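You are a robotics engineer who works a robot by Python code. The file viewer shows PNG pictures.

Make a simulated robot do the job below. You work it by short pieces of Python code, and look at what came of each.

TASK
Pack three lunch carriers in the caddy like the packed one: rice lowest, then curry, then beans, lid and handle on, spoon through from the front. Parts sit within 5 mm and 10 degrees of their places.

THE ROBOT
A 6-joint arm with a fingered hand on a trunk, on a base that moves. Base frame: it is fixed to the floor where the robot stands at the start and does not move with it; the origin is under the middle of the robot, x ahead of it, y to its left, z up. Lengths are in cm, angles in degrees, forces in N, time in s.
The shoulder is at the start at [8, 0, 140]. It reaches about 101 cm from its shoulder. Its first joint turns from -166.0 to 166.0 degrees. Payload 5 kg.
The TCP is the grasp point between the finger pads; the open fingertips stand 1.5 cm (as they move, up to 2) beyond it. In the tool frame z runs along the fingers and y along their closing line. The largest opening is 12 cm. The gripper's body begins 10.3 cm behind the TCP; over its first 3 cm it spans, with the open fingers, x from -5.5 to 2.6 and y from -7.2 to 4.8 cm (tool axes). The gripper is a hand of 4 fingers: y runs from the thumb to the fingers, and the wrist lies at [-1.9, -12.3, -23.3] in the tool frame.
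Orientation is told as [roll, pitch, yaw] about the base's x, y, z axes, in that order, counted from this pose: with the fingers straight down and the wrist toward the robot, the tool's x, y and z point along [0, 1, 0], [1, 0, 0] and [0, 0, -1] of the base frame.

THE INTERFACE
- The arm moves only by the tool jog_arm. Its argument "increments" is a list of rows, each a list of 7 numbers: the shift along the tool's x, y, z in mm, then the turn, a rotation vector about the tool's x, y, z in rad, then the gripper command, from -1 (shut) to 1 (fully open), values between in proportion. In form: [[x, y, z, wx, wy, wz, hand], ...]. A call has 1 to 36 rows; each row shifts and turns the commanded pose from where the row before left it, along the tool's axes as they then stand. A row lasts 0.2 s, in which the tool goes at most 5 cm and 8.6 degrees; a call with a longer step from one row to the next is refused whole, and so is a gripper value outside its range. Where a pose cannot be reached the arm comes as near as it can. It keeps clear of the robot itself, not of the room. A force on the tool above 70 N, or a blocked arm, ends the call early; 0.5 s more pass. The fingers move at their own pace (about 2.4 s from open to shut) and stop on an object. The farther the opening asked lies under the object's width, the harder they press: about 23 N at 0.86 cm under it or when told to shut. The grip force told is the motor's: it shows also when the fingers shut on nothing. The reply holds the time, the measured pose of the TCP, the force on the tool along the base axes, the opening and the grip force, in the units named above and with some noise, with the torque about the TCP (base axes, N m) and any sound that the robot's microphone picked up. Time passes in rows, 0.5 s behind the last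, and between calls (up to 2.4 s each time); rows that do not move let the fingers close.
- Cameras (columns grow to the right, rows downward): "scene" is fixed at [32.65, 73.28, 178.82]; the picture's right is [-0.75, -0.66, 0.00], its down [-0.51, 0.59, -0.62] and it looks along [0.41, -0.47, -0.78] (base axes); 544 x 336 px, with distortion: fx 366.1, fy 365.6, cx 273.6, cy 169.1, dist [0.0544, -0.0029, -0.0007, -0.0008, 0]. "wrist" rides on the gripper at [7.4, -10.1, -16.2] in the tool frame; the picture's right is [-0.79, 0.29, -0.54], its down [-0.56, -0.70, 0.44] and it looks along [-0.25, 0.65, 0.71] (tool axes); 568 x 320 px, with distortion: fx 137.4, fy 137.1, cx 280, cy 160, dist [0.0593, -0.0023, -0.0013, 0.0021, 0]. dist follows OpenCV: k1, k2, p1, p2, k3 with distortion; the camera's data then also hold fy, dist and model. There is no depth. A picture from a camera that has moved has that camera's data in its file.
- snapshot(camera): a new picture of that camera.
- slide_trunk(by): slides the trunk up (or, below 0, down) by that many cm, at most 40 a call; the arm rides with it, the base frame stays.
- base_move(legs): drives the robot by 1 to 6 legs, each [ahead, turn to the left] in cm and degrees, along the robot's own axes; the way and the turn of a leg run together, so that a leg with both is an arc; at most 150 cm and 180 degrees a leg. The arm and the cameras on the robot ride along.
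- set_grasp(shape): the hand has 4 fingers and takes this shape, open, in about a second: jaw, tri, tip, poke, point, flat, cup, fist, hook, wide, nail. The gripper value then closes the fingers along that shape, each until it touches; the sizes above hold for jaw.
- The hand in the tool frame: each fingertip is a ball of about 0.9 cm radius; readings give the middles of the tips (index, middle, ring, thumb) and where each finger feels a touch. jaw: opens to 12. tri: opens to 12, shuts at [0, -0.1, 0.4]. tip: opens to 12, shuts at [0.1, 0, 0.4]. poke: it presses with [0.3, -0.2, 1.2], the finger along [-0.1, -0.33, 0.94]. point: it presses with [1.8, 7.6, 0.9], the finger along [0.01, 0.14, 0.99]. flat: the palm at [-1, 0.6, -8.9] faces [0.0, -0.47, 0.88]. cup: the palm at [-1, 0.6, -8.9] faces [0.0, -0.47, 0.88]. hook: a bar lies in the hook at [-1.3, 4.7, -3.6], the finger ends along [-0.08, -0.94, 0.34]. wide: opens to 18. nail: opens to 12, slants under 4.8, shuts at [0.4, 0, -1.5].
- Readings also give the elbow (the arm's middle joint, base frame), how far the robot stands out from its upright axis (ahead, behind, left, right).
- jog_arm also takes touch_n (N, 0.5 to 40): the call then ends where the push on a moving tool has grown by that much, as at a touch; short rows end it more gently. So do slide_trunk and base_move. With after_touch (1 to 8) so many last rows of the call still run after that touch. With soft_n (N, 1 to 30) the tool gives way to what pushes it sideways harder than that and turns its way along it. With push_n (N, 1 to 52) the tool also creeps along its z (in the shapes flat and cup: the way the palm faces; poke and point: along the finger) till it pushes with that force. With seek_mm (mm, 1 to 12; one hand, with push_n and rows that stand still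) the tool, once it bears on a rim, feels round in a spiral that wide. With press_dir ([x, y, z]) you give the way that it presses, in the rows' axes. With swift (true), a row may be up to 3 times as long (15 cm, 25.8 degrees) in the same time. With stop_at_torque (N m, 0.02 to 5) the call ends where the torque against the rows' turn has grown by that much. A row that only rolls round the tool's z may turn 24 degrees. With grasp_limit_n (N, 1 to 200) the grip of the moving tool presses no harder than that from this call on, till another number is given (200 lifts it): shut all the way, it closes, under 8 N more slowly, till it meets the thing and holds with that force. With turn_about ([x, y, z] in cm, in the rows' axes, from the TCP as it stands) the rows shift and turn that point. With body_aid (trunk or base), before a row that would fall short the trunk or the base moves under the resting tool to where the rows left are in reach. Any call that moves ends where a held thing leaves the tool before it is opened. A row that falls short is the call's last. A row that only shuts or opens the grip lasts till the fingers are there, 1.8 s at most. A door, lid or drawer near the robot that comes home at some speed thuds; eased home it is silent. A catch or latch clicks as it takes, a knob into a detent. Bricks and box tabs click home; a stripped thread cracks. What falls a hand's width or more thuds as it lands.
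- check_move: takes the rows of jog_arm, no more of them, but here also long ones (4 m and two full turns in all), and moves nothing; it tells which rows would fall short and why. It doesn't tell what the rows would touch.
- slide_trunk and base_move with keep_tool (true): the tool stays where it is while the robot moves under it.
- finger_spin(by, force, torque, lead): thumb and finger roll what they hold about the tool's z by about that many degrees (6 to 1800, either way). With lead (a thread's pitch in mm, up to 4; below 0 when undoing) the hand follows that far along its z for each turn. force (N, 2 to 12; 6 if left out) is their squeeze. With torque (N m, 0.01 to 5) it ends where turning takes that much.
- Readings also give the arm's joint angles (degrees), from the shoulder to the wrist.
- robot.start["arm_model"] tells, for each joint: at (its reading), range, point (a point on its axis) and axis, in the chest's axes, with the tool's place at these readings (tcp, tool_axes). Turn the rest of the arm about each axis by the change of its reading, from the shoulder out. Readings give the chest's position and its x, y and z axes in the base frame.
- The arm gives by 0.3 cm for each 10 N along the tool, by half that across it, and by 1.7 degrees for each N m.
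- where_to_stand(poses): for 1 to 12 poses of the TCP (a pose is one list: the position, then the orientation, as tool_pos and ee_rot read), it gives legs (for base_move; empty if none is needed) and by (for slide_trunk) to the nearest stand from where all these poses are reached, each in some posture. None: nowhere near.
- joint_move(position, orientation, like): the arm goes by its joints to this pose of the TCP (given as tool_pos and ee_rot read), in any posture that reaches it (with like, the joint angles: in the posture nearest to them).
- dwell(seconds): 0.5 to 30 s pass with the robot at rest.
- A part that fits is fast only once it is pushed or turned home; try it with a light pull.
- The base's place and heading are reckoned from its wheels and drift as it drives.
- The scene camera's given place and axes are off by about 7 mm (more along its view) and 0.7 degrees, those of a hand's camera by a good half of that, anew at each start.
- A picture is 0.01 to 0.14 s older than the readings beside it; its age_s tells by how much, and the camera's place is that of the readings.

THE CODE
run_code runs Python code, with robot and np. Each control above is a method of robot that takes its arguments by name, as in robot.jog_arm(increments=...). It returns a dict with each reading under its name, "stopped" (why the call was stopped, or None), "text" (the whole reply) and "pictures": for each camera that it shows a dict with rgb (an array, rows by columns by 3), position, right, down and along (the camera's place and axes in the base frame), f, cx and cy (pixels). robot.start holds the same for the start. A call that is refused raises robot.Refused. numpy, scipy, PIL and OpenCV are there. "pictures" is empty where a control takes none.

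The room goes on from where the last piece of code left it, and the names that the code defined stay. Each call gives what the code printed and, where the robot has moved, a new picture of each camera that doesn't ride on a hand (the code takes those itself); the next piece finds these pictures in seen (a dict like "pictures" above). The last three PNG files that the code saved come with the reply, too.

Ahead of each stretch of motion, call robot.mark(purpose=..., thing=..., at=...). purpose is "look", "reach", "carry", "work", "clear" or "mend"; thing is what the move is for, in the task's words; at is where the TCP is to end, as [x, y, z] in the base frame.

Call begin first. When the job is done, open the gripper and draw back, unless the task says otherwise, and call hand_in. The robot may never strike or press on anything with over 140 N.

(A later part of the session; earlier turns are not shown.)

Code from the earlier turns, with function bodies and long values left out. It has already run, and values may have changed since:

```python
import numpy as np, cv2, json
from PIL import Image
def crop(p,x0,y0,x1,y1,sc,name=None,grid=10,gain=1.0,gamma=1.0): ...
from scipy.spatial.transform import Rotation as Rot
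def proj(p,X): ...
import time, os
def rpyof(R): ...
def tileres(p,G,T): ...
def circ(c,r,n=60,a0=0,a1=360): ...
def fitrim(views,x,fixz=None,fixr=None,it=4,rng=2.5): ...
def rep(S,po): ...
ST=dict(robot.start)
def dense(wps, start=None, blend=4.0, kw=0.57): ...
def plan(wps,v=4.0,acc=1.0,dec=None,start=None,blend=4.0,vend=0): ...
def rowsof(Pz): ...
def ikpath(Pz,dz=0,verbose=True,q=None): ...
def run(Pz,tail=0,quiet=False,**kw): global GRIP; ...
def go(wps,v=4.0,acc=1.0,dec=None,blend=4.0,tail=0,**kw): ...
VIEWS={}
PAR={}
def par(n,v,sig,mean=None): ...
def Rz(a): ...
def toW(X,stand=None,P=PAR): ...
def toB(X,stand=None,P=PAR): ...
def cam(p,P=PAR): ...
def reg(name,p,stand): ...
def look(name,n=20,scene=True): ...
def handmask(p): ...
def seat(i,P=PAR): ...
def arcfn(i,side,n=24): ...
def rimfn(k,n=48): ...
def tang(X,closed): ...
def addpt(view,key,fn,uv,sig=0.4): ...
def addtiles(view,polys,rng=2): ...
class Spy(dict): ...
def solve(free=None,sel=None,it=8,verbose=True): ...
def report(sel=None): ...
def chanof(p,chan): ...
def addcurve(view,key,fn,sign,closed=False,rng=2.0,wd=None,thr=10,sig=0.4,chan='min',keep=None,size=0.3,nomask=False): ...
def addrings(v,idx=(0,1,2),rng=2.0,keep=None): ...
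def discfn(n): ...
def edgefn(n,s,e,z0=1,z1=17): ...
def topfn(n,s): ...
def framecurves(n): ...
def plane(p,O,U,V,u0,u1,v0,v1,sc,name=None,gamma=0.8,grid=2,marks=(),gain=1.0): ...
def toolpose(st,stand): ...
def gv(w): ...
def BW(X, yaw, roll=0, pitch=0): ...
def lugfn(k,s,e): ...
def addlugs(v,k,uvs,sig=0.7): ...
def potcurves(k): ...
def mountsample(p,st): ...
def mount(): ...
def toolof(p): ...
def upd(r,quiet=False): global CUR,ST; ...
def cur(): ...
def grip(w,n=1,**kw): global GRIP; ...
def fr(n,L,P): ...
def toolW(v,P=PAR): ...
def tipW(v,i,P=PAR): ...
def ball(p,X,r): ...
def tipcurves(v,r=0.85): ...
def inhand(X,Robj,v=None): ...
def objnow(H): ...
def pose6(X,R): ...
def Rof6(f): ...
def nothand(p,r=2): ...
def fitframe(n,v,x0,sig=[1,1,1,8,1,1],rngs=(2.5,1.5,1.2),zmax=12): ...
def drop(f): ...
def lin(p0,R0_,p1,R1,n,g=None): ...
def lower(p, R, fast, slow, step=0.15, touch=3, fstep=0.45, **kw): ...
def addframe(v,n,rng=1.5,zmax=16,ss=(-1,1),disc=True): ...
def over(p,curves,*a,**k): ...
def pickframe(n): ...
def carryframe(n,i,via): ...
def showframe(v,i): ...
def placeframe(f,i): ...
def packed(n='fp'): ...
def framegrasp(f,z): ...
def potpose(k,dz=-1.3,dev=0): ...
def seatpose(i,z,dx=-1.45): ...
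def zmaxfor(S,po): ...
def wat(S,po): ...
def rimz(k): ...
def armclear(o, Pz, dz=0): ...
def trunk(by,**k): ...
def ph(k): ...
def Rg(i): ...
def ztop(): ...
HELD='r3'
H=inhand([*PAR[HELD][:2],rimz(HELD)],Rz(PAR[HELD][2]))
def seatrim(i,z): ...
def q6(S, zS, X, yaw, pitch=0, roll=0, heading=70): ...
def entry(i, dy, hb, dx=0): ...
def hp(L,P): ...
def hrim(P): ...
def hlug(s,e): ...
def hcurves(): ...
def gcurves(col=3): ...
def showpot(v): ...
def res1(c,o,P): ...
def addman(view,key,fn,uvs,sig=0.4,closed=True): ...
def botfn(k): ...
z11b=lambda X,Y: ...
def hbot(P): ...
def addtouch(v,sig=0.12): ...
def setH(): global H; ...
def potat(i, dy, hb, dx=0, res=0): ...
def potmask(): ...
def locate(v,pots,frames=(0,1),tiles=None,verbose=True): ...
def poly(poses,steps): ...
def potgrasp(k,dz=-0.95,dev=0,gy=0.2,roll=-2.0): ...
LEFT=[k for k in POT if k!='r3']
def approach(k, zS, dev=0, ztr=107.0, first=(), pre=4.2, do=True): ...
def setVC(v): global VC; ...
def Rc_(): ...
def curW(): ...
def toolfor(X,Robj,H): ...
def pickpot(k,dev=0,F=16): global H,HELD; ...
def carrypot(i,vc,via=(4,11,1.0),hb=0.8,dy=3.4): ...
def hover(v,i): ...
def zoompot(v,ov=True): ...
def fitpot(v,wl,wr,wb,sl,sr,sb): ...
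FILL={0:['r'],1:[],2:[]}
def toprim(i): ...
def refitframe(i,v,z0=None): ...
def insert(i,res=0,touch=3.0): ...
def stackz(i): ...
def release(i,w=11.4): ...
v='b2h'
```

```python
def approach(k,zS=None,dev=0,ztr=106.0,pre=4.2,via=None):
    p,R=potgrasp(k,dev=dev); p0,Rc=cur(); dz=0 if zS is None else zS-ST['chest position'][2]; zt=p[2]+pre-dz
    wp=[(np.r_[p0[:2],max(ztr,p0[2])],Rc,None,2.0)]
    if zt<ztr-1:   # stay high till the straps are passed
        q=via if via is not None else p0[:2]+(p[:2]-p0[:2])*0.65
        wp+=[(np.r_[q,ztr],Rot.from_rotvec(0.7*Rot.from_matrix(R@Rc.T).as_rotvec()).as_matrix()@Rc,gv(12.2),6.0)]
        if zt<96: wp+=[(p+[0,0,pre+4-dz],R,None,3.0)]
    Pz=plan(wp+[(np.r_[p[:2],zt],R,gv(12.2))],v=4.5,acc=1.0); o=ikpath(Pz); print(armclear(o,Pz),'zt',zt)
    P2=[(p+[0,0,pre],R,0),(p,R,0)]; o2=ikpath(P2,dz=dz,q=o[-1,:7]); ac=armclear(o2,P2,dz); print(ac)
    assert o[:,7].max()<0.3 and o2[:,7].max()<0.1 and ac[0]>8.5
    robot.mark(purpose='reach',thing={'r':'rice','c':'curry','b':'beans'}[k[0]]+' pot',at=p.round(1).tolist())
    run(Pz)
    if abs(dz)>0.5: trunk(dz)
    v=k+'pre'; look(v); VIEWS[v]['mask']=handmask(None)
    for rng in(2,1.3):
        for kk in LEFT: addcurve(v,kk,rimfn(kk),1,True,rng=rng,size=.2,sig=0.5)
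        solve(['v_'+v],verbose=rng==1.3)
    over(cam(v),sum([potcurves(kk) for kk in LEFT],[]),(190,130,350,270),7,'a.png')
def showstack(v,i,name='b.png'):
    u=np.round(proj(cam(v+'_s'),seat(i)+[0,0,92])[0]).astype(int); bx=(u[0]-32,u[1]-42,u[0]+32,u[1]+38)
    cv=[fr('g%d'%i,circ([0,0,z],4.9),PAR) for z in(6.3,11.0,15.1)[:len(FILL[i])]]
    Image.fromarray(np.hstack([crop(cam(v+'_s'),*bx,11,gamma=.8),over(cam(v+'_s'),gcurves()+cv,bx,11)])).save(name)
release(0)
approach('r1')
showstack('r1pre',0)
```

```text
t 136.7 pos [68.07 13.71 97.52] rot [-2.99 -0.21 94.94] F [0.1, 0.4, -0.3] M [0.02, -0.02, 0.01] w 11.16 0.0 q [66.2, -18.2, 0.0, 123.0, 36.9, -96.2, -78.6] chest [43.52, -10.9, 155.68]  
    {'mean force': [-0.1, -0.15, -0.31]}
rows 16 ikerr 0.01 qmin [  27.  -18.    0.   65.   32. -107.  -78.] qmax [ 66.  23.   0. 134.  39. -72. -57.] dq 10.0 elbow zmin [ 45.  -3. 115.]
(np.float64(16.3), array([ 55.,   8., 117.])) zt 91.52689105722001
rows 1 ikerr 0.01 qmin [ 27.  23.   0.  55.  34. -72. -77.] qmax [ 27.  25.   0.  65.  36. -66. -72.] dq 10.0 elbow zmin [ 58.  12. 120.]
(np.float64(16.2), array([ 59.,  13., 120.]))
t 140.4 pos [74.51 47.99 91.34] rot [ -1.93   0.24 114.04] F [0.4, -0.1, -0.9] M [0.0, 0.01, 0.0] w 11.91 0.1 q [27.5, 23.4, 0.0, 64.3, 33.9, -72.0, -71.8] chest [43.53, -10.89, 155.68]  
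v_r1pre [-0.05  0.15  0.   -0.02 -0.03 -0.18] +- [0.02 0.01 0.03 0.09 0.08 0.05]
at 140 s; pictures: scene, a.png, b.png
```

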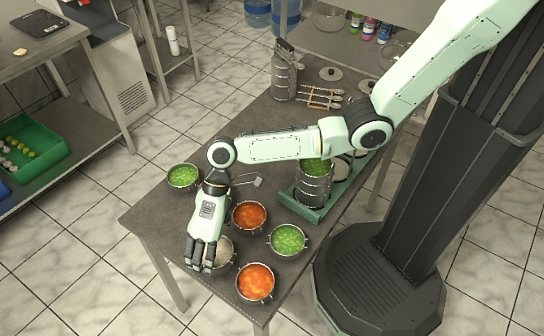

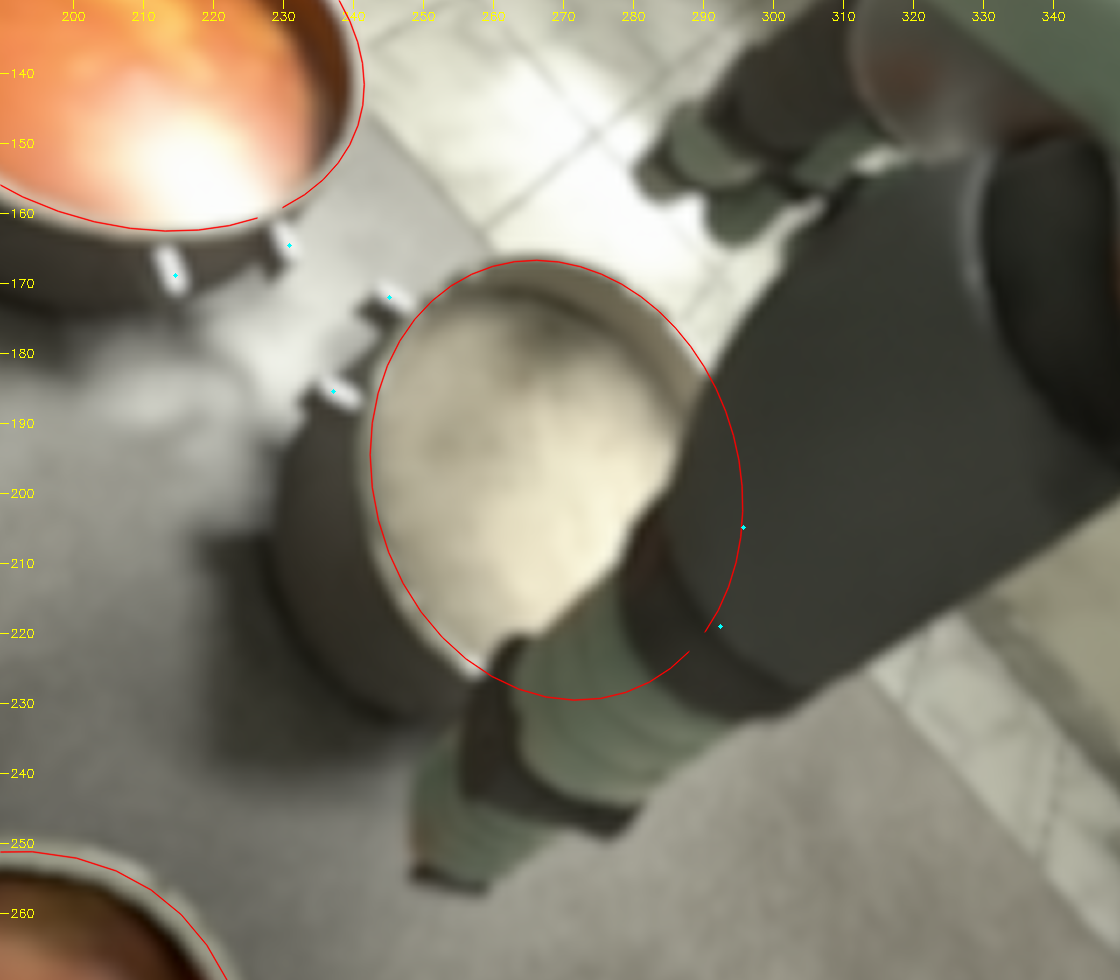

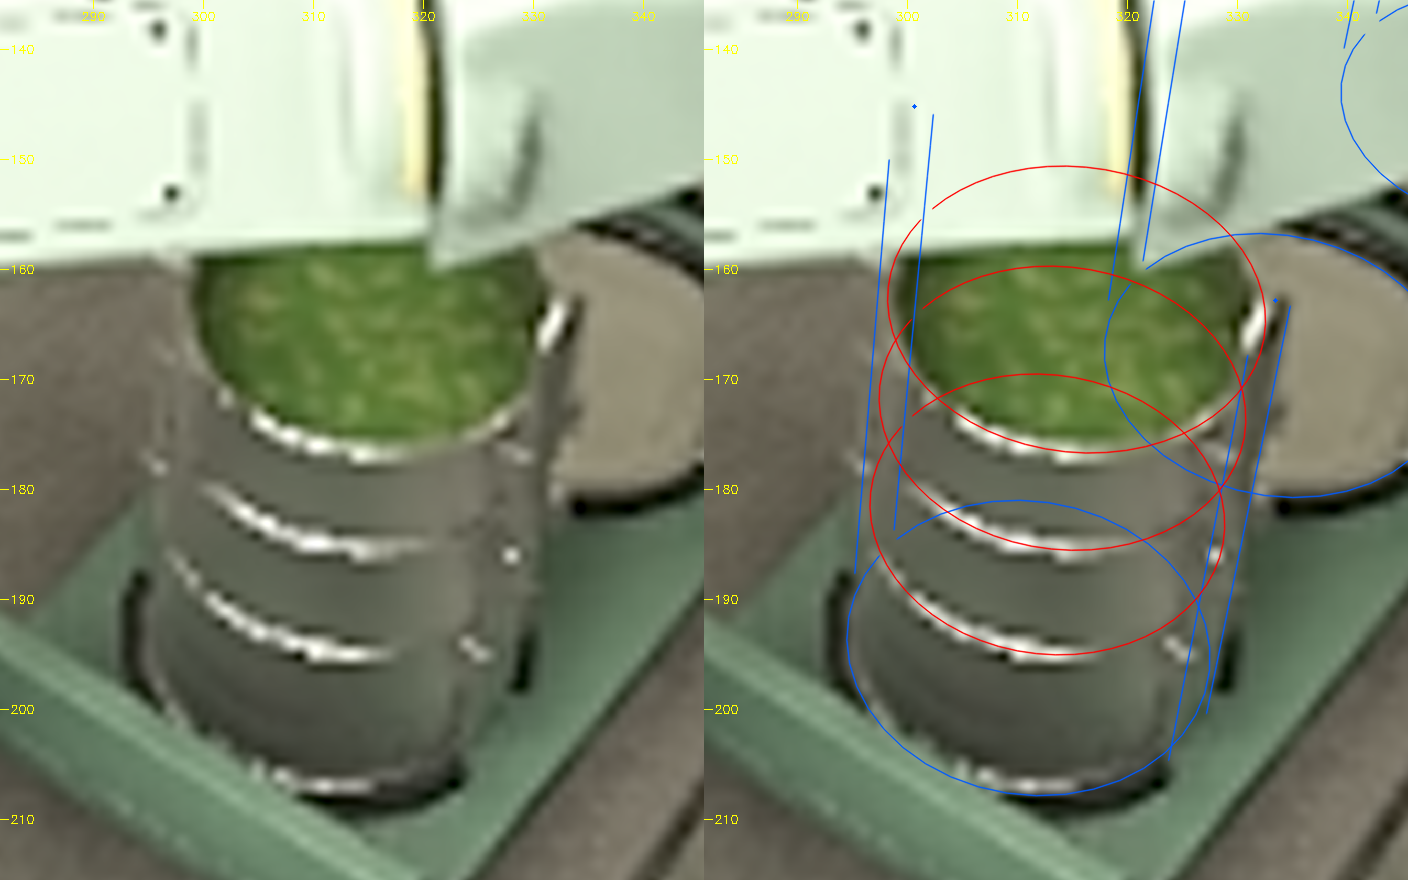

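```python
t0=time.time(); solve(verbose=['dW','dS','T0','T1','caddy','g0','g1','g2','zs','pz','v_r1pre','v_b2pre','v_c3pre','v_b2h','v_c3h']); print(time.time()-t0)
GX=-0.7
pickpot('r1')
setVC('b2h'); p2,R2=potat(1,3.4,0.8)
robot.mark(purpose='carry',thing='rice pot',at=[round(p2[0],1),round(p2[1]-3.4,1),89])
p0,Rc=cur()
r=go([(p0+[0,0,12],Rc,None,6),(np.r_[75.5,40,p2[2]+1.0],R2,None)],v=4,acc=0.7)
r=upd(robot.base_move(legs=[[-14.2,0]])); print(r['robot x, y, heading'],r['fingertips'])
STAND=2; par('T2',PAR['T1'].copy(),[1,1,1.5])
v='s2'; look(v)
over(cam(v),sum([potcurves(k) for k in LEFT],[])+gcurves(),(130,90,400,320),5,'a.png')
```

```text
T0 [-0.26  0.45  0.44] +- [0.06 0.07 0.1 ]
T1 [-0.32  0.28 -0.77] +- [0.1  0.11 0.1 ]
caddy [69.93  0.28  3.67] +- [0.08 0.08 0.12]
dS [-0.31 -0.49  0.81 -0.78 -0.06  0.28] +- [0.16 0.12 0.16 0.02 0.07 0.08]
dW [ 0.29  0.15  0.62  0.31  0.19 -0.  ] +- [0.08 0.07 0.1  0.04 0.03 0.04]
g0 [69.13 13.83  5.25] +- [0.08 0.08 0.5 ]
g1 [69.96  0.38  4.32] +- [0.08 0.08 0.15]
g2 [ 70.7  -13.24   3.79] +- [0.08 0.08 0.31]
pz [88.18 86.85 86.24  4.89] +- [0.12 0.12 0.12 0.  ]
v_b2h [ 0.02  0.02  0.03  0.05 -0.09 -0.07] +- [0.03 0.03 0.04 0.07 0.08 0.06]
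v_b2pre [-0.11  0.06  0.02 -0.01 -0.04 -0.13] +- [0.04 0.03 0.03 0.07 0.06 0.05]
v_c3h [ 0.02 -0.01 -0.03 -0.04 -0.11 -0.14] +- [0.03 0.03 0.04 0.07 0.08 0.06]
v_c3pre [ 0.13 -0.03 -0.07 -0.   -0.06 -0.01] +- [0.04 0.03 0.04 0.06 0.05 0.05]
v_r1pre [-0.04  0.03 -0.01 -0.02 -0.   -0.09] +- [0.03 0.03 0.03 0.09 0.09 0.06]
zs [83.57] +- [0.12]
12.83901858329773
rows 6 ikerr 0.00 qmin [ 28.  23.   0.  54.  34. -72. -77.] qmax [ 28.  25.   0.  64.  36. -65. -72.] dq 3.0 elbow zmin [ 58.  12. 120.]
t 143.4 pos [74.52 47.91 87.23] rot [ -1.88   0.27 113.88] F [-0.4, -1.2, 0.3] M [-0.02, 0.01, -0.03] w 9.57 15.7 q [27.4, 25.2, 0.0, 54.2, 35.7, -65.2, -76.8] chest [43.53, -10.9, 155.68]  
    {'mean force': [0.14, -0.71, 0.42], 'touch': [[0.8, 4.83, 0.48], [-1.29, 4.97, 0.52], [-3.45, 4.32, 0.02], [-0.09, -4.96, 0.59]]}
[[0.81, 5.41, 0.47], [-1.54, 5.78, 0.53], [-3.66, 5.11, 0.01], [-0.02, -5.7, 0.34]]
H [-0.91  0.29 -0.94]
rows 12 ikerr 0.00 qmin [ 28.  15.   0.  55.  27. -97. -77.] qmax [ 33.  25.   0. 108.  36. -66. -42.] dq 9.0 elbow zmin [ 56.   7. 117.]
t 146.3 pos [ 75.67  40.11 109.48] rot [-1.72 -0.08 95.02] F [-0.3, 0.8, -3.6] M [-0.02, 0.01, 0.0] w 9.57 16.2 q [32.8, 15.0, 0.0, 108.2, 27.3, -96.1, -42.3] chest [43.57, -10.86, 155.68]  
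    {'touch': [[0.74, 4.64, 0.67], [-1.32, 4.96, 0.59], [-3.4, 4.44, 0.01], [-0.12, -4.87, 0.5]]}
t 148.1 pos [ 72.26  25.93 109.55] rot [-1.73 -0.11 95.07] F [-0.4, -0.2, -2.9] M [0.02, 0.03, 0.02] w 9.49 16.1 q [32.8, 15.0, 0.0, 108.2, 27.3, -96.2, -42.3] chest [40.17, -25.11, 155.74]  
    {'touch': [[0.59, 4.73, 0.58], [-1.34, 4.93, 0.52], [-3.42, 4.39, -0.04], [-0.15, -4.9, 0.51]]}
[40.12, -24.92, 76.3] [[0.81, 5.3, 0.48], [-1.43, 5.61, 0.47], [-3.66, 5.11, 0.01], [0.07, -5.63, 0.38]]
at 148 s; pictures: scene, a.png
```

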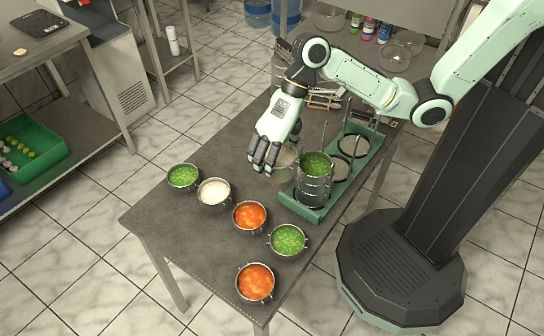

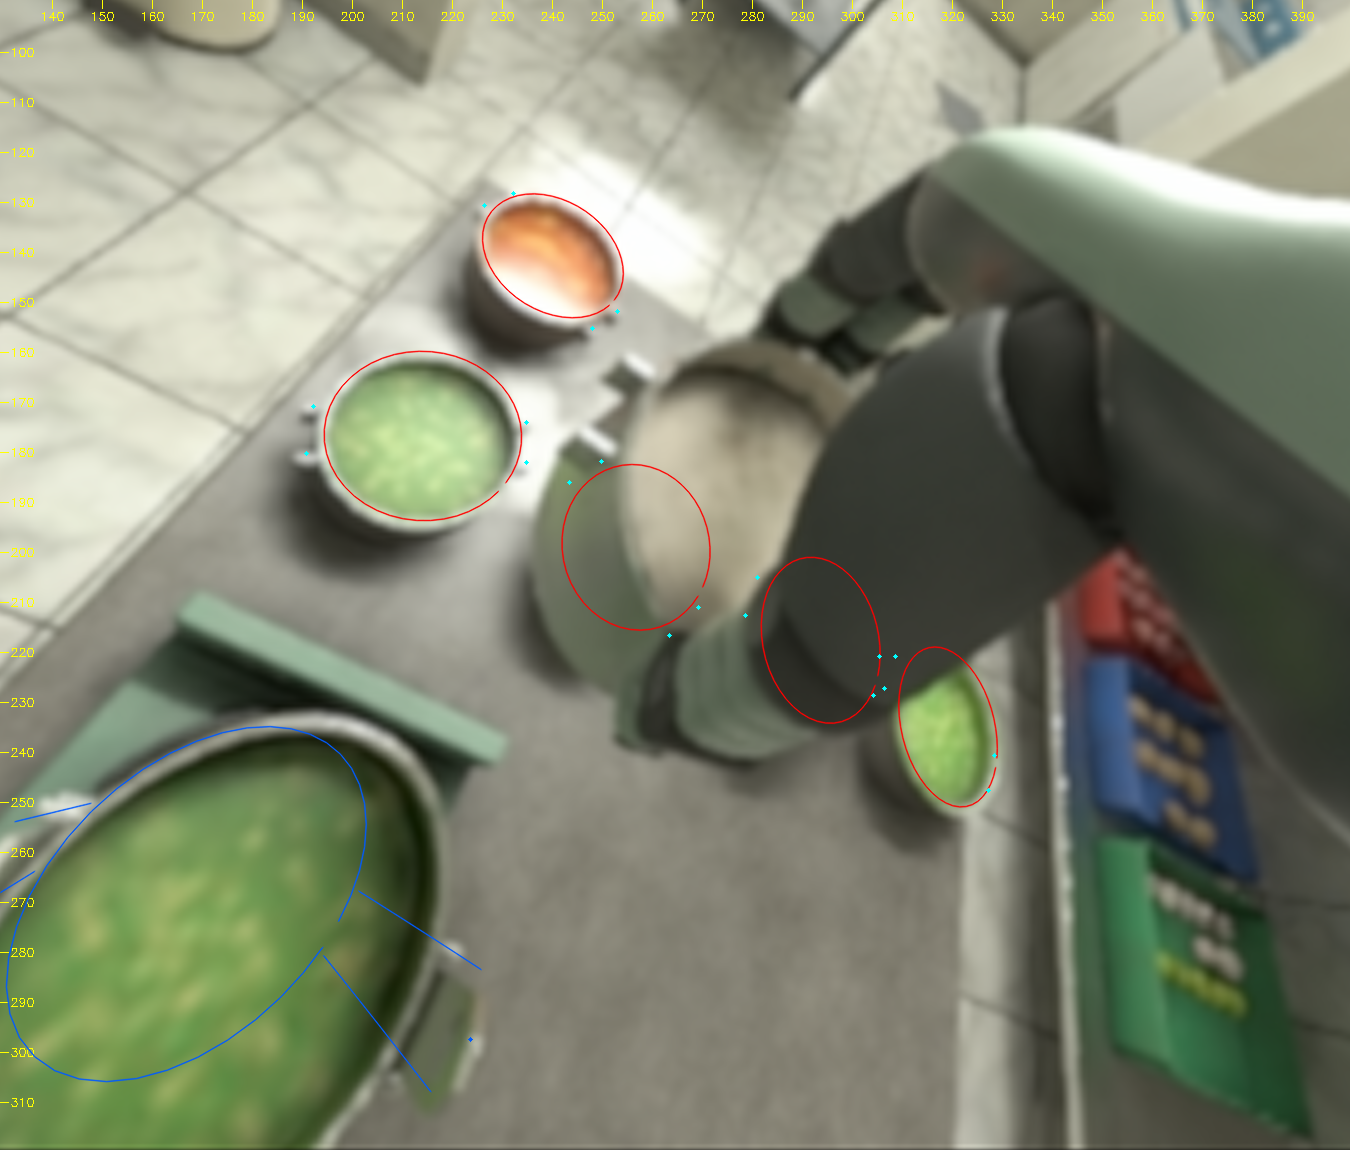

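```python
VIEWS[v]['mask']=potmask()
for rng in(3,2,1.3):
    for k in('c1','b1','b3'): addcurve(v,k,rimfn(k),1,True,rng=rng,size=.2,sig=0.5)
    addtiles(v,[[(0,130),(130,95),(140,110),(215,112),(215,130),(130,212),(0,200)]],rng+.5)
    solve(['T2','v_'+v],verbose=rng==1.3)
report(lambda k:k[0]==v)
print('shoulder',toW(np.array(ST['chest position'])+np.array(ST['chest axes']).T@[8,0,0]))
setVC(np.zeros(6)); p2,R2=potat(1,3.4,0.8)
Pz=plan([(p2+[1.5,9,0.8],R2,None,6),(p2,R2,None)],v=3.5,acc=0.7,dec=0.5); o=ikpath(Pz); assert o[:,7].max()<0.1
r=run(Pz,tail=1)
def addframe(v,n,rng=1.5,zmax=16,ss=(-1,1),disc=True):
    i=int(n[1]); z0=stackz(i)+1 if n[0]=='g' else 1
    if n[0]=='g' and FILL[i]: addcurve(v,n+'rim%d'%len(FILL[i]),(lambda h:lambda P: fr(n,circ([0,0,h],P['pz'][3],48),P))((6.3,11.0,15.1)[len(FILL[i])-1]),1,True,rng=rng,size=.2,sig=0.8)
    elif disc: addcurve(v,n+'disc',discfn(n),0,True,rng=rng,chan='r')
    if z0<zmax-2:
      for s in ss:
        for e in(-1,1): addcurve(v,n+'e%d%d'%(s,e),edgefn(n,s,e,z0,zmax),0,rng=rng,thr=6,chan='r',sig=0.6,keep=nothand(VIEWS[v]))
hover('r1h',1); report(lambda k:k[0]=='r1h')
over(cam('r1h'),hcurves()+gcurves(),(140,100,340,320),5,'c.png')
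```

```text
T2 [-0.33  0.42 -0.76] +- [0.08 0.06 0.11]
v_s2 [-0.    0.   -0.03  0.05  0.05 -0.  ] +- [0.05 0.05 0.04 0.04 0.03 0.1 ]
('s2', 'c1') 18 med 0.30 rms 0.40 
('s2', 'b1') 30 med 0.11 rms 0.17 
('s2', 'b3') 19 med 0.11 rms 0.18 
('s2', 'tiles') 82 med 0.10 rms 0.20 
shoulder [ 41.48 -16.54 155.75]
rows 13 ikerr 0.00 qmin [  33.   -4.    0.  108.   27. -112.  -60.] qmax [ 61.  15.   0. 131.  39. -96. -42.] dq 4.0 elbow zmin [ 43. -17. 115.]
t 151.0 pos [ 69.06   3.01 108.64] rot [-1.68  0.35 95.02] F [-0.2, -0.9, -4.1] M [0.0, 0.03, 0.01] w 9.59 15.9 q [60.9, -4.3, 0.0, 131.0, 38.9, -111.9, -60.3] chest [40.29, -24.82, 155.86]  
    {'touch': [[0.7, 4.66, 0.45], [-1.28, 4.9, 0.44], [-3.38, 4.36, -0.04], [-0.17, -4.9, 0.49]]}
v_r1h [ 0.05  0.09  0.02  0.09 -0.05  0.06] +- [0.03 0.03 0.04 0.06 0.07 0.05]
hp [ 69.69   3.89 109.62   4.54   0.02   0.14]
('r1h', 'c1') 23 med 0.12 rms 0.23 
('r1h', 'b1') 39 med 0.22 rms 0.31 
('r1h', 'g1disc') 35 med 0.19 rms 0.36 
('r1h', 'g1e-1-1') 16 med 0.27 rms 0.46 
('r1h', 'g1e-11') 16 med 0.49 rms 0.56 
('r1h', 'g1e1-1') 4 med 0.05 rms 0.06 
('r1h', 'g2disc') 20 med 0.25 rms 0.41 
('r1h', 'g2e-11') 10 med 0.31 rms 0.54
at 151 s; pictures: scene, a.png, b.png, c.png
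```

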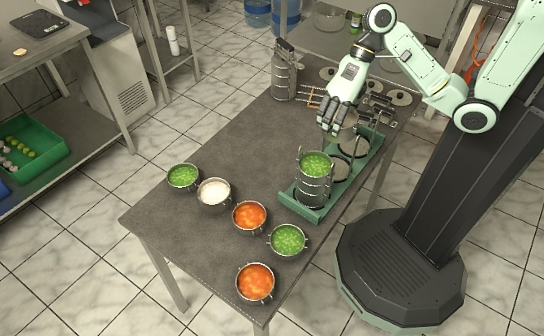

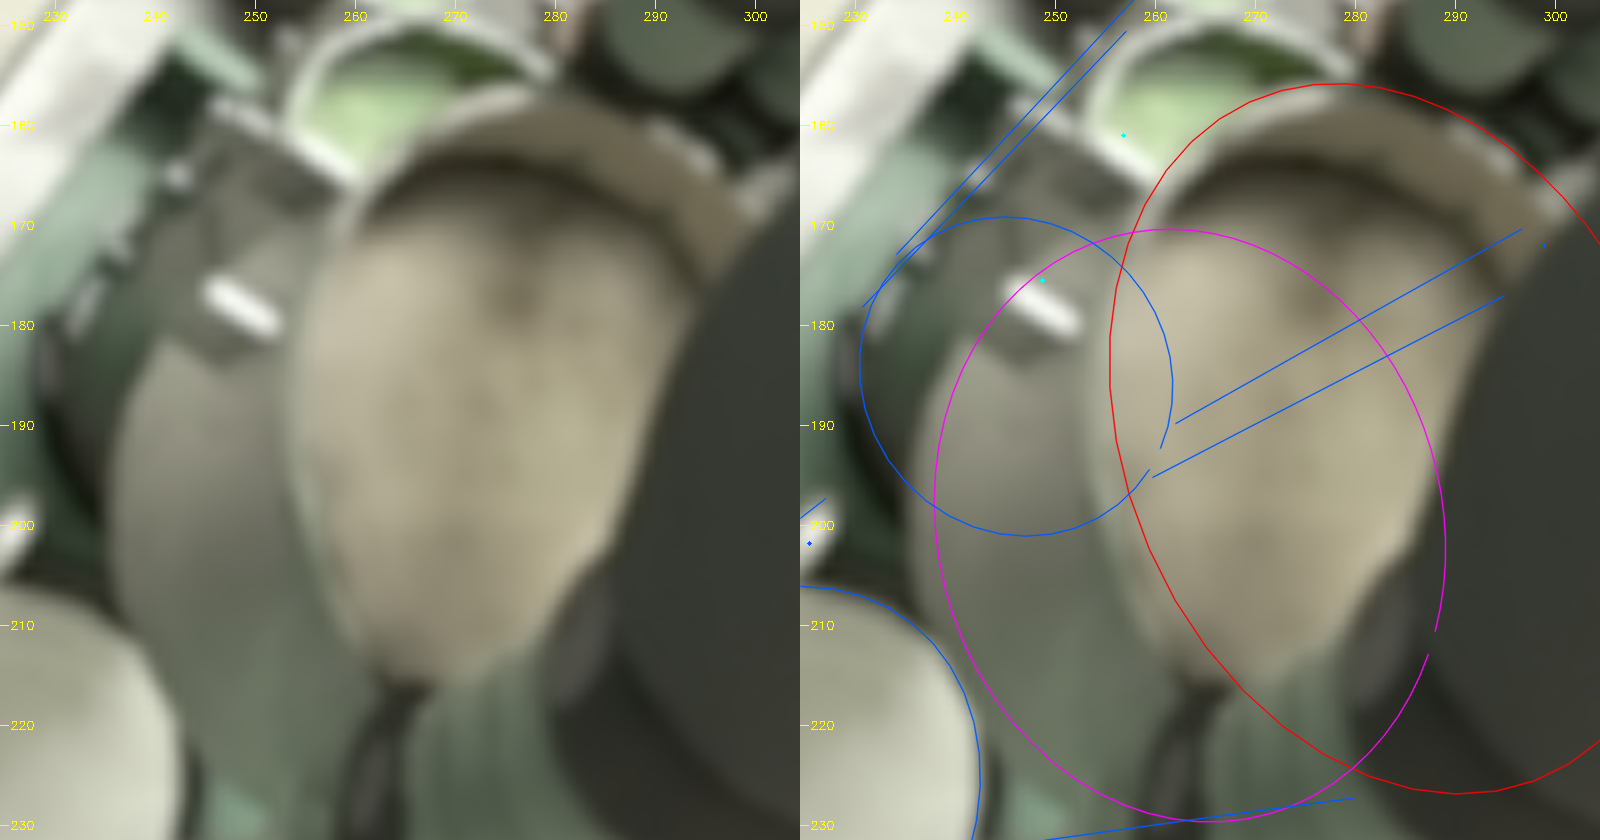

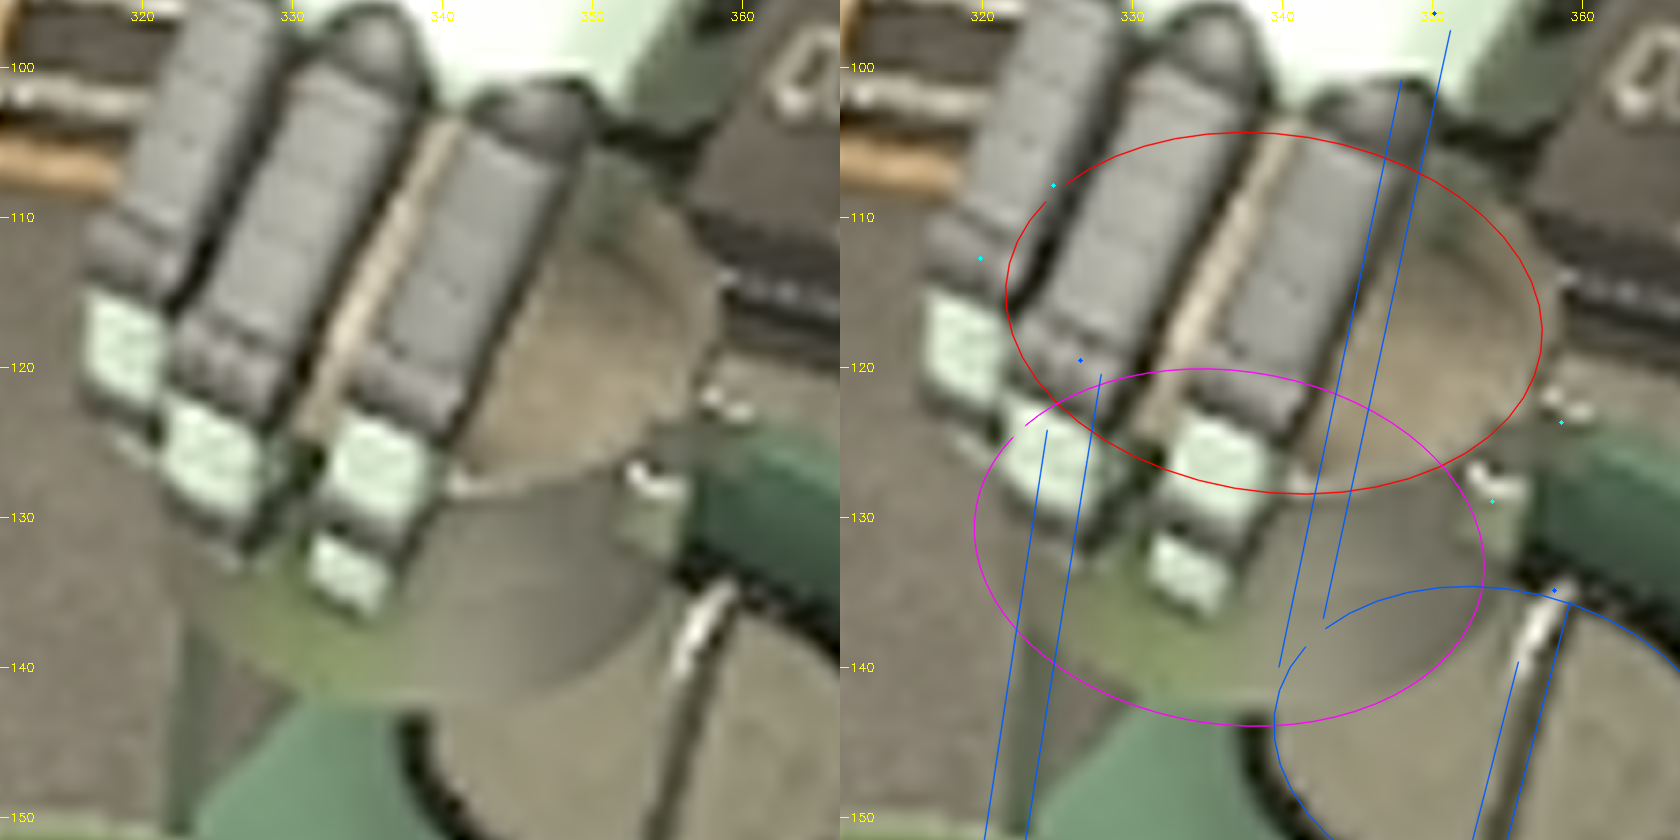

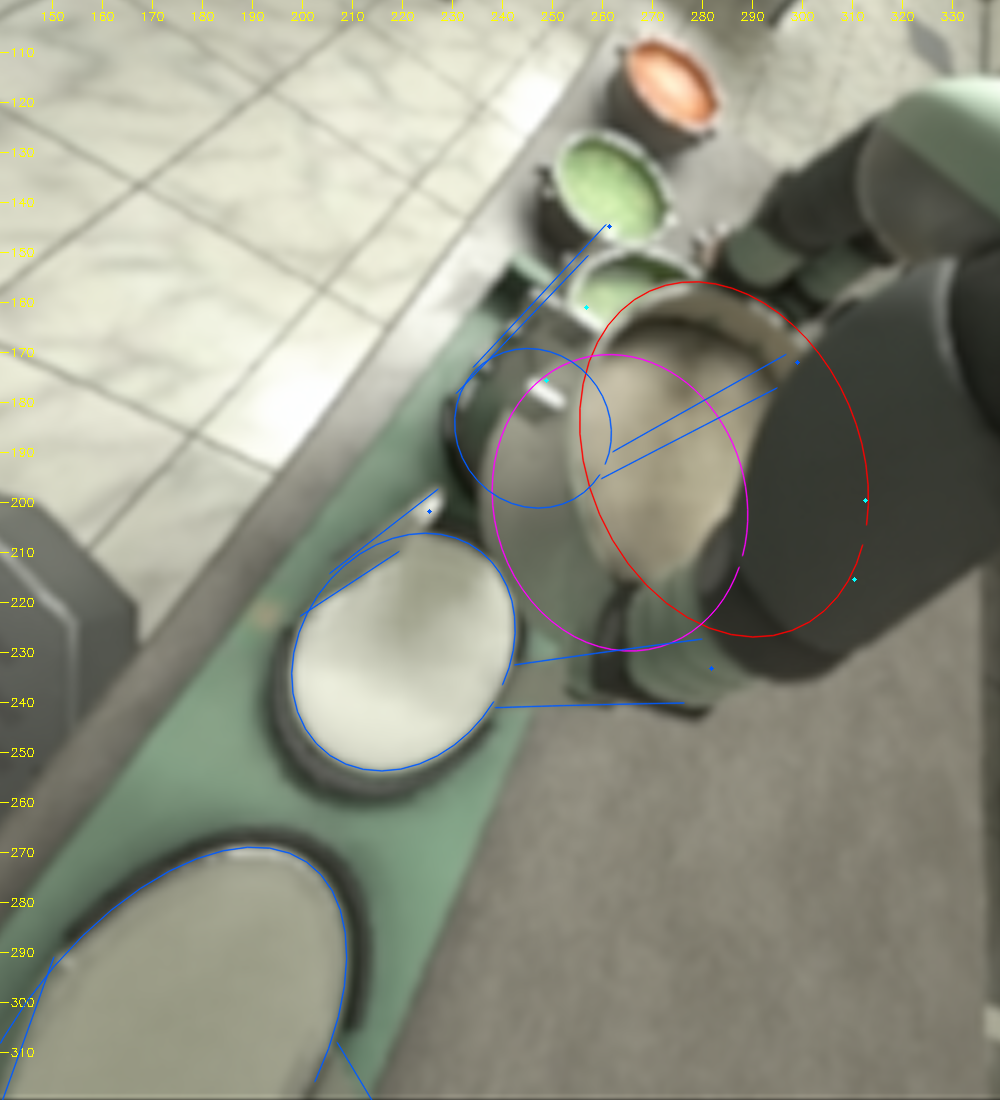

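```python
v='r1h'
fitpot(v,[(322,160),(237,305)],[(510,97),(430,133),(360,205),(310,310),(293,410),(305,520),(345,630)],[(125,410),(108,520),(118,610)],
 [(655,482),(727,404)],[(470,487),(550,480),(620,452),(690,385),(715,320),(700,245)],[(430,712),(520,697),(610,655),(320,700)])
```

```text
hp [ 69.79   3.43 109.43   3.6    0.74   2.41] +- [0.03 0.04 0.07 0.75 0.88 0.74]
('r1h', 'hpl1') 2 med 0.46 rms 0.46 [-0.5 -0.4]
('r1h', 'hpl-1') 2 med 0.43 rms 0.51 [-0.7 -0.1]
('r1h_s', 'hpl1') 2 med 0.31 rms 0.31 [0.3 0.3]
('r1h_s', 'hpl-1') 2 med 0.32 rms 0.34 [0.2 0.4]
('r1h', 'hprim') 7 med 0.42 rms 0.57 
('r1h', 'hpbot') 3 med 0.15 rms 0.29 
('r1h_s', 'hprim') 6 med 0.52 rms 0.56 
('r1h_s', 'hpbot') 4 med 0.37 rms 0.40 
('r1h', 'hptouch') 4 med 0.13 rms 0.14
at 151 s; pictures: a.png, b.png
```

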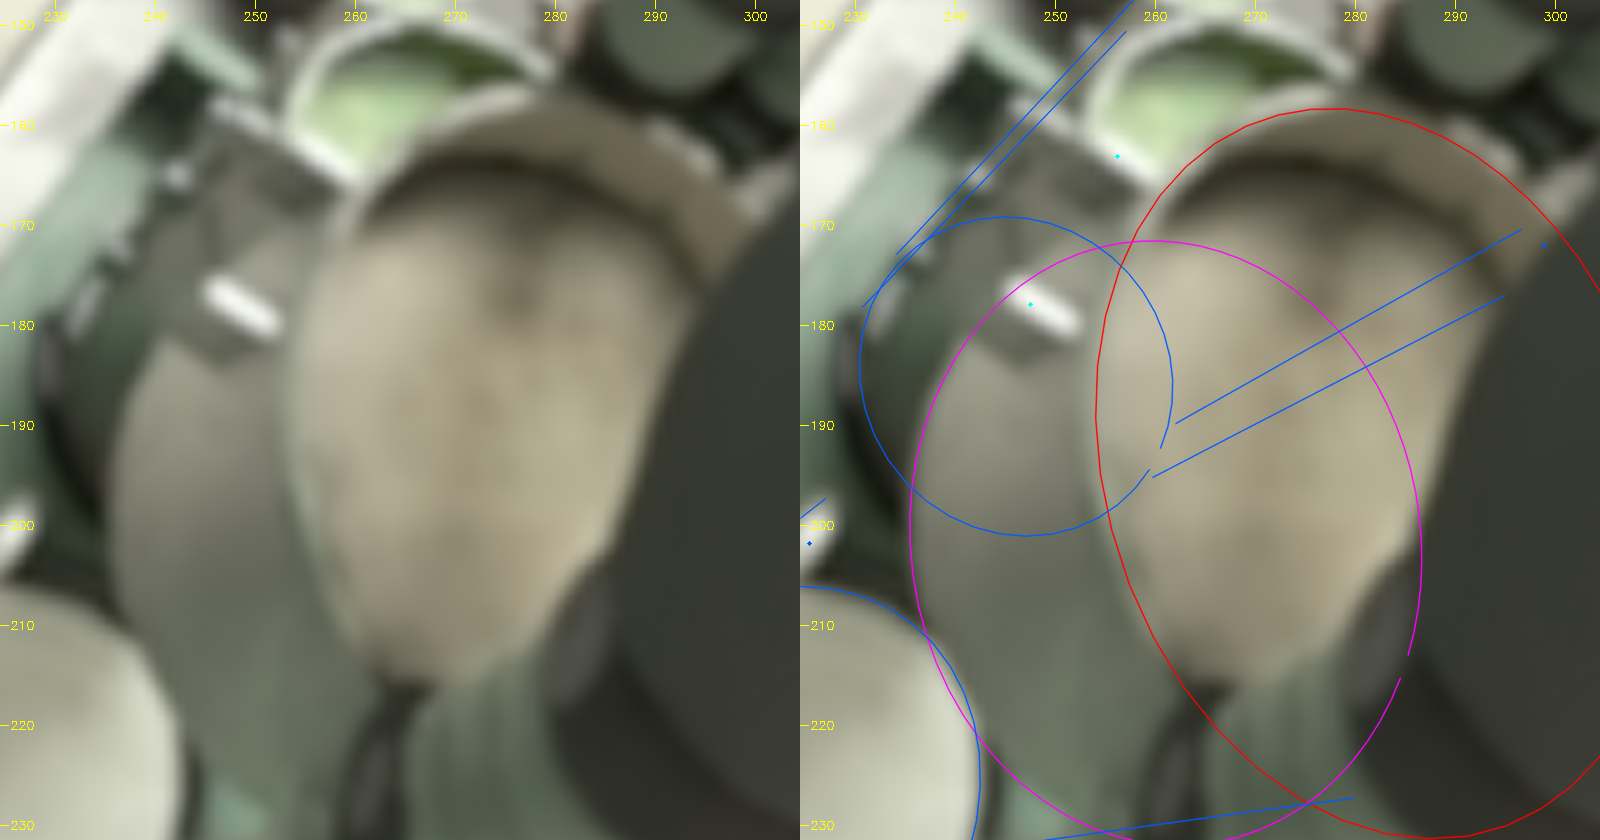

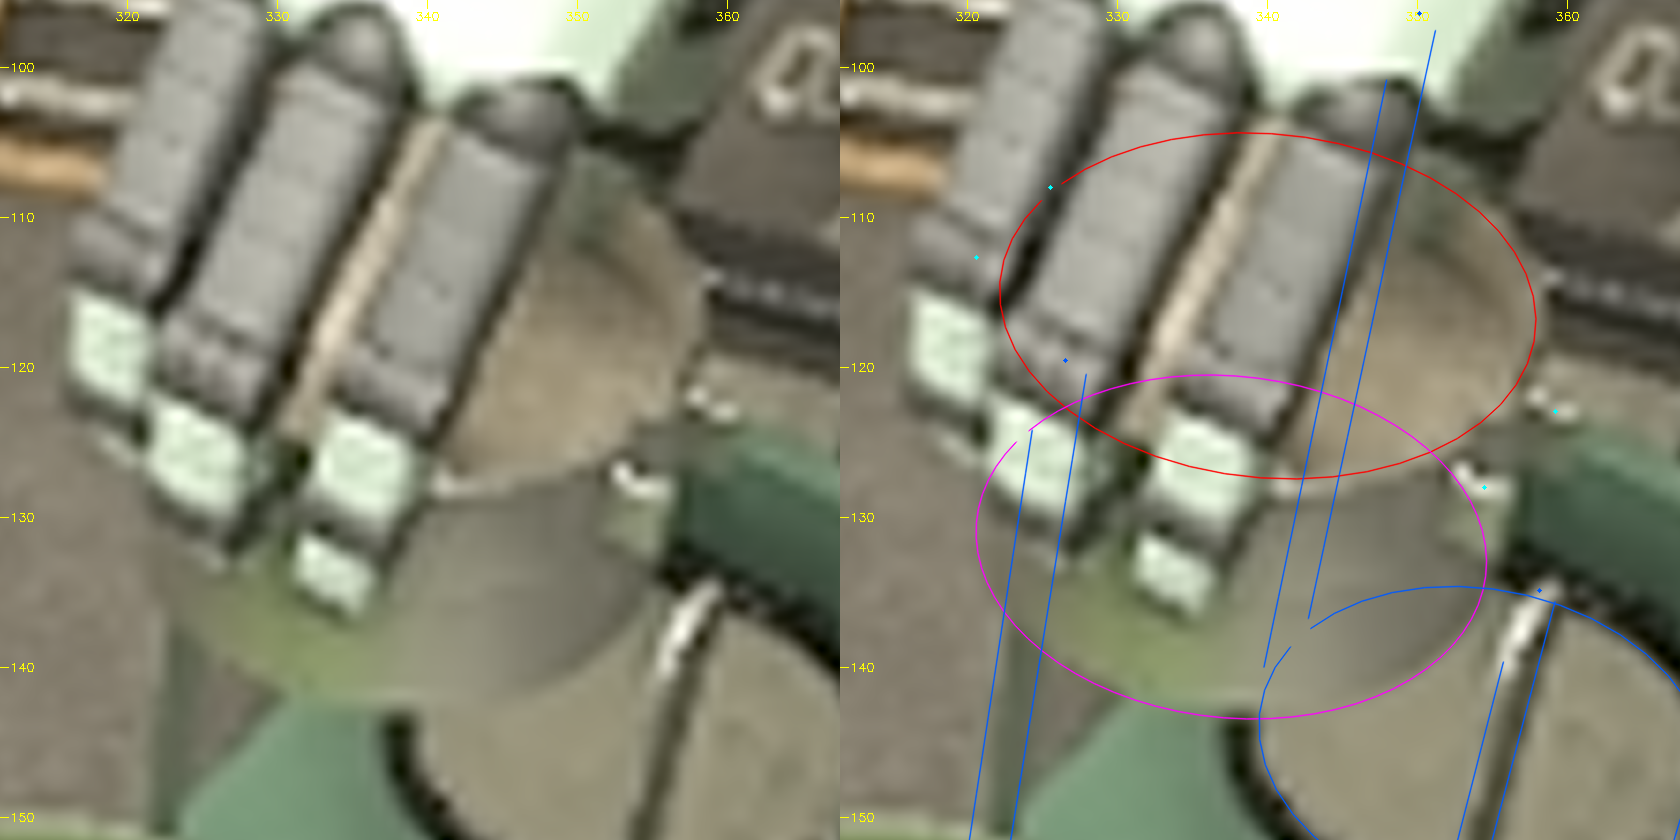

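```python
ims=[]
for vv in('r3pre_s','r3g_s','f1pre_s','f1c_s'):
    tp,Rt=toolW(vv); ft=VIEWS[vv]['st']['fingertips']
    ims.append(plane(cam(vv),tp-1.4*Rt[:,0],Rt[:,1],Rt[:,2],0,11,-12,3,38,grid=1,marks=[(ft[1][1],ft[1][2],.9)]))
Image.fromarray(np.hstack(ims)).save('a.png')
```

```text
at 151 s; pictures: a.png
```

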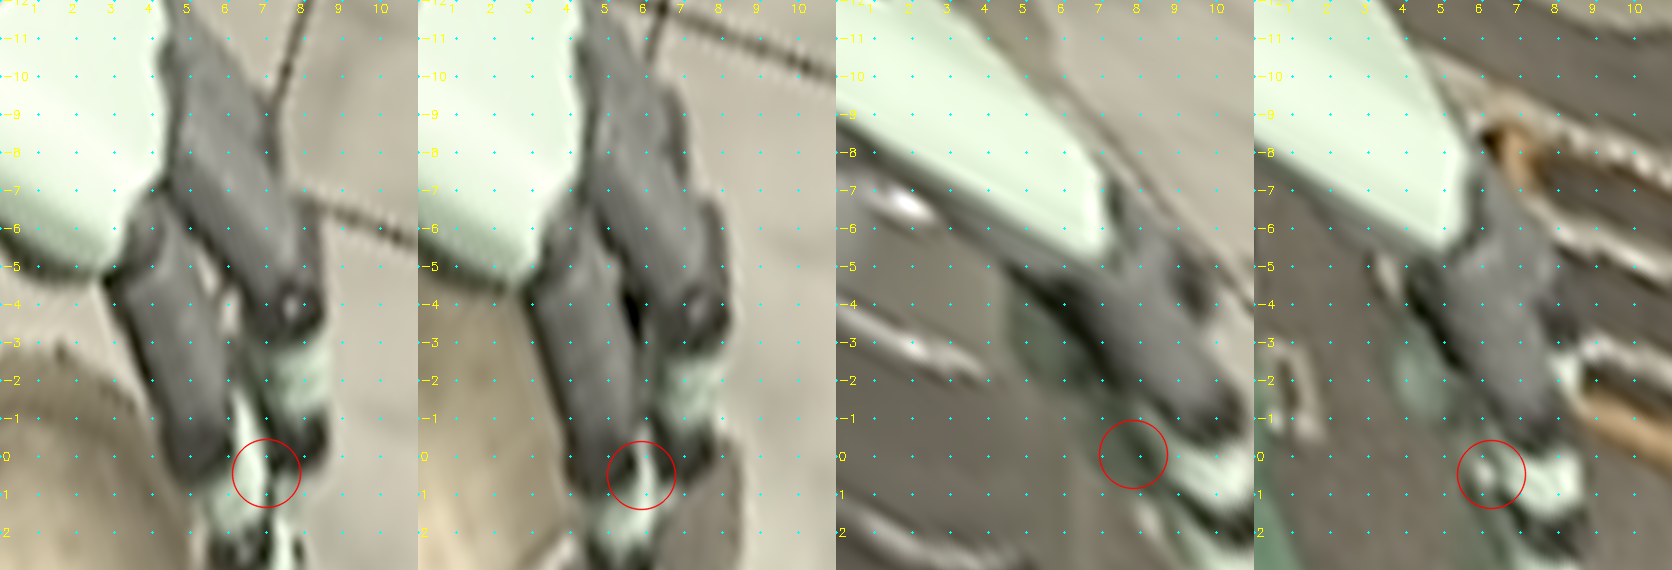

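```python
LEAN=0.0
def potat(i,dy,hb,dx=0,res=0):
    Ro=Rg(i)@Rot.from_euler('xy',[LEAN,res],degrees=True).as_matrix(); h=ph(HELD)
    mid=seatrim(i,ztop()+hb+h/2)+Rg(i)@[dx,dy+np.radians(LEAN)*(h/2-1.4)-0.025*LEAN,0]
    return toolfor(mid+Ro@[0,0,h/2],Ro,H)
ZTAB=82.05
setH(); print(H[0]); LEAN=2.0
p,R=potat(1,0,-19,res=1.0); print(p,rpyof(R))
insert(1,res=1.0)
showstack('r1dn',0,'c.png')
```

```text
[-0.97 -0.17 -0.74]
[69.36 -0.12 89.02] [-3.1  -0.89 95.72]
rows 34 ikerr 0.01 qmin [  61.  -12.    0.  102.   38. -112.  -90.] qmax [ 68.  -4.   0. 131.  40. -86. -61.] dq 2.0 elbow zmin [ 42. -17. 115.]
t 161.1 pos [69.53 -0.07 89.13] rot [-3.16 -0.87 95.39] F [-0.9, -0.8, -1.9] M [-0.02, 0.03, 0.0] w 9.46 15.7 q [67.7, -11.8, 0.0, 103.6, 37.6, -86.9, -88.1] chest [40.3, -24.81, 155.86] STOP stopped in row 30: the force on the tool changed by as much as was asked; the commanded pose now lies on the row's line, as far along as the tool got
    {'touch': [[0.72, 4.75, 0.56], [-1.28, 4.97, 0.59], [-3.37, 4.4, 0.02], [-0.06, -4.89, 0.49]], 'stopped in row 30': "the force on the tool changed by as much as was asked; the commanded pose now lies on the row's line, as far along as the tool got"}
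rim at [70.19  0.33 89.93] want [69.96  0.38 89.71]
at 161 s; pictures: scene, a.png, b.png, c.png
```

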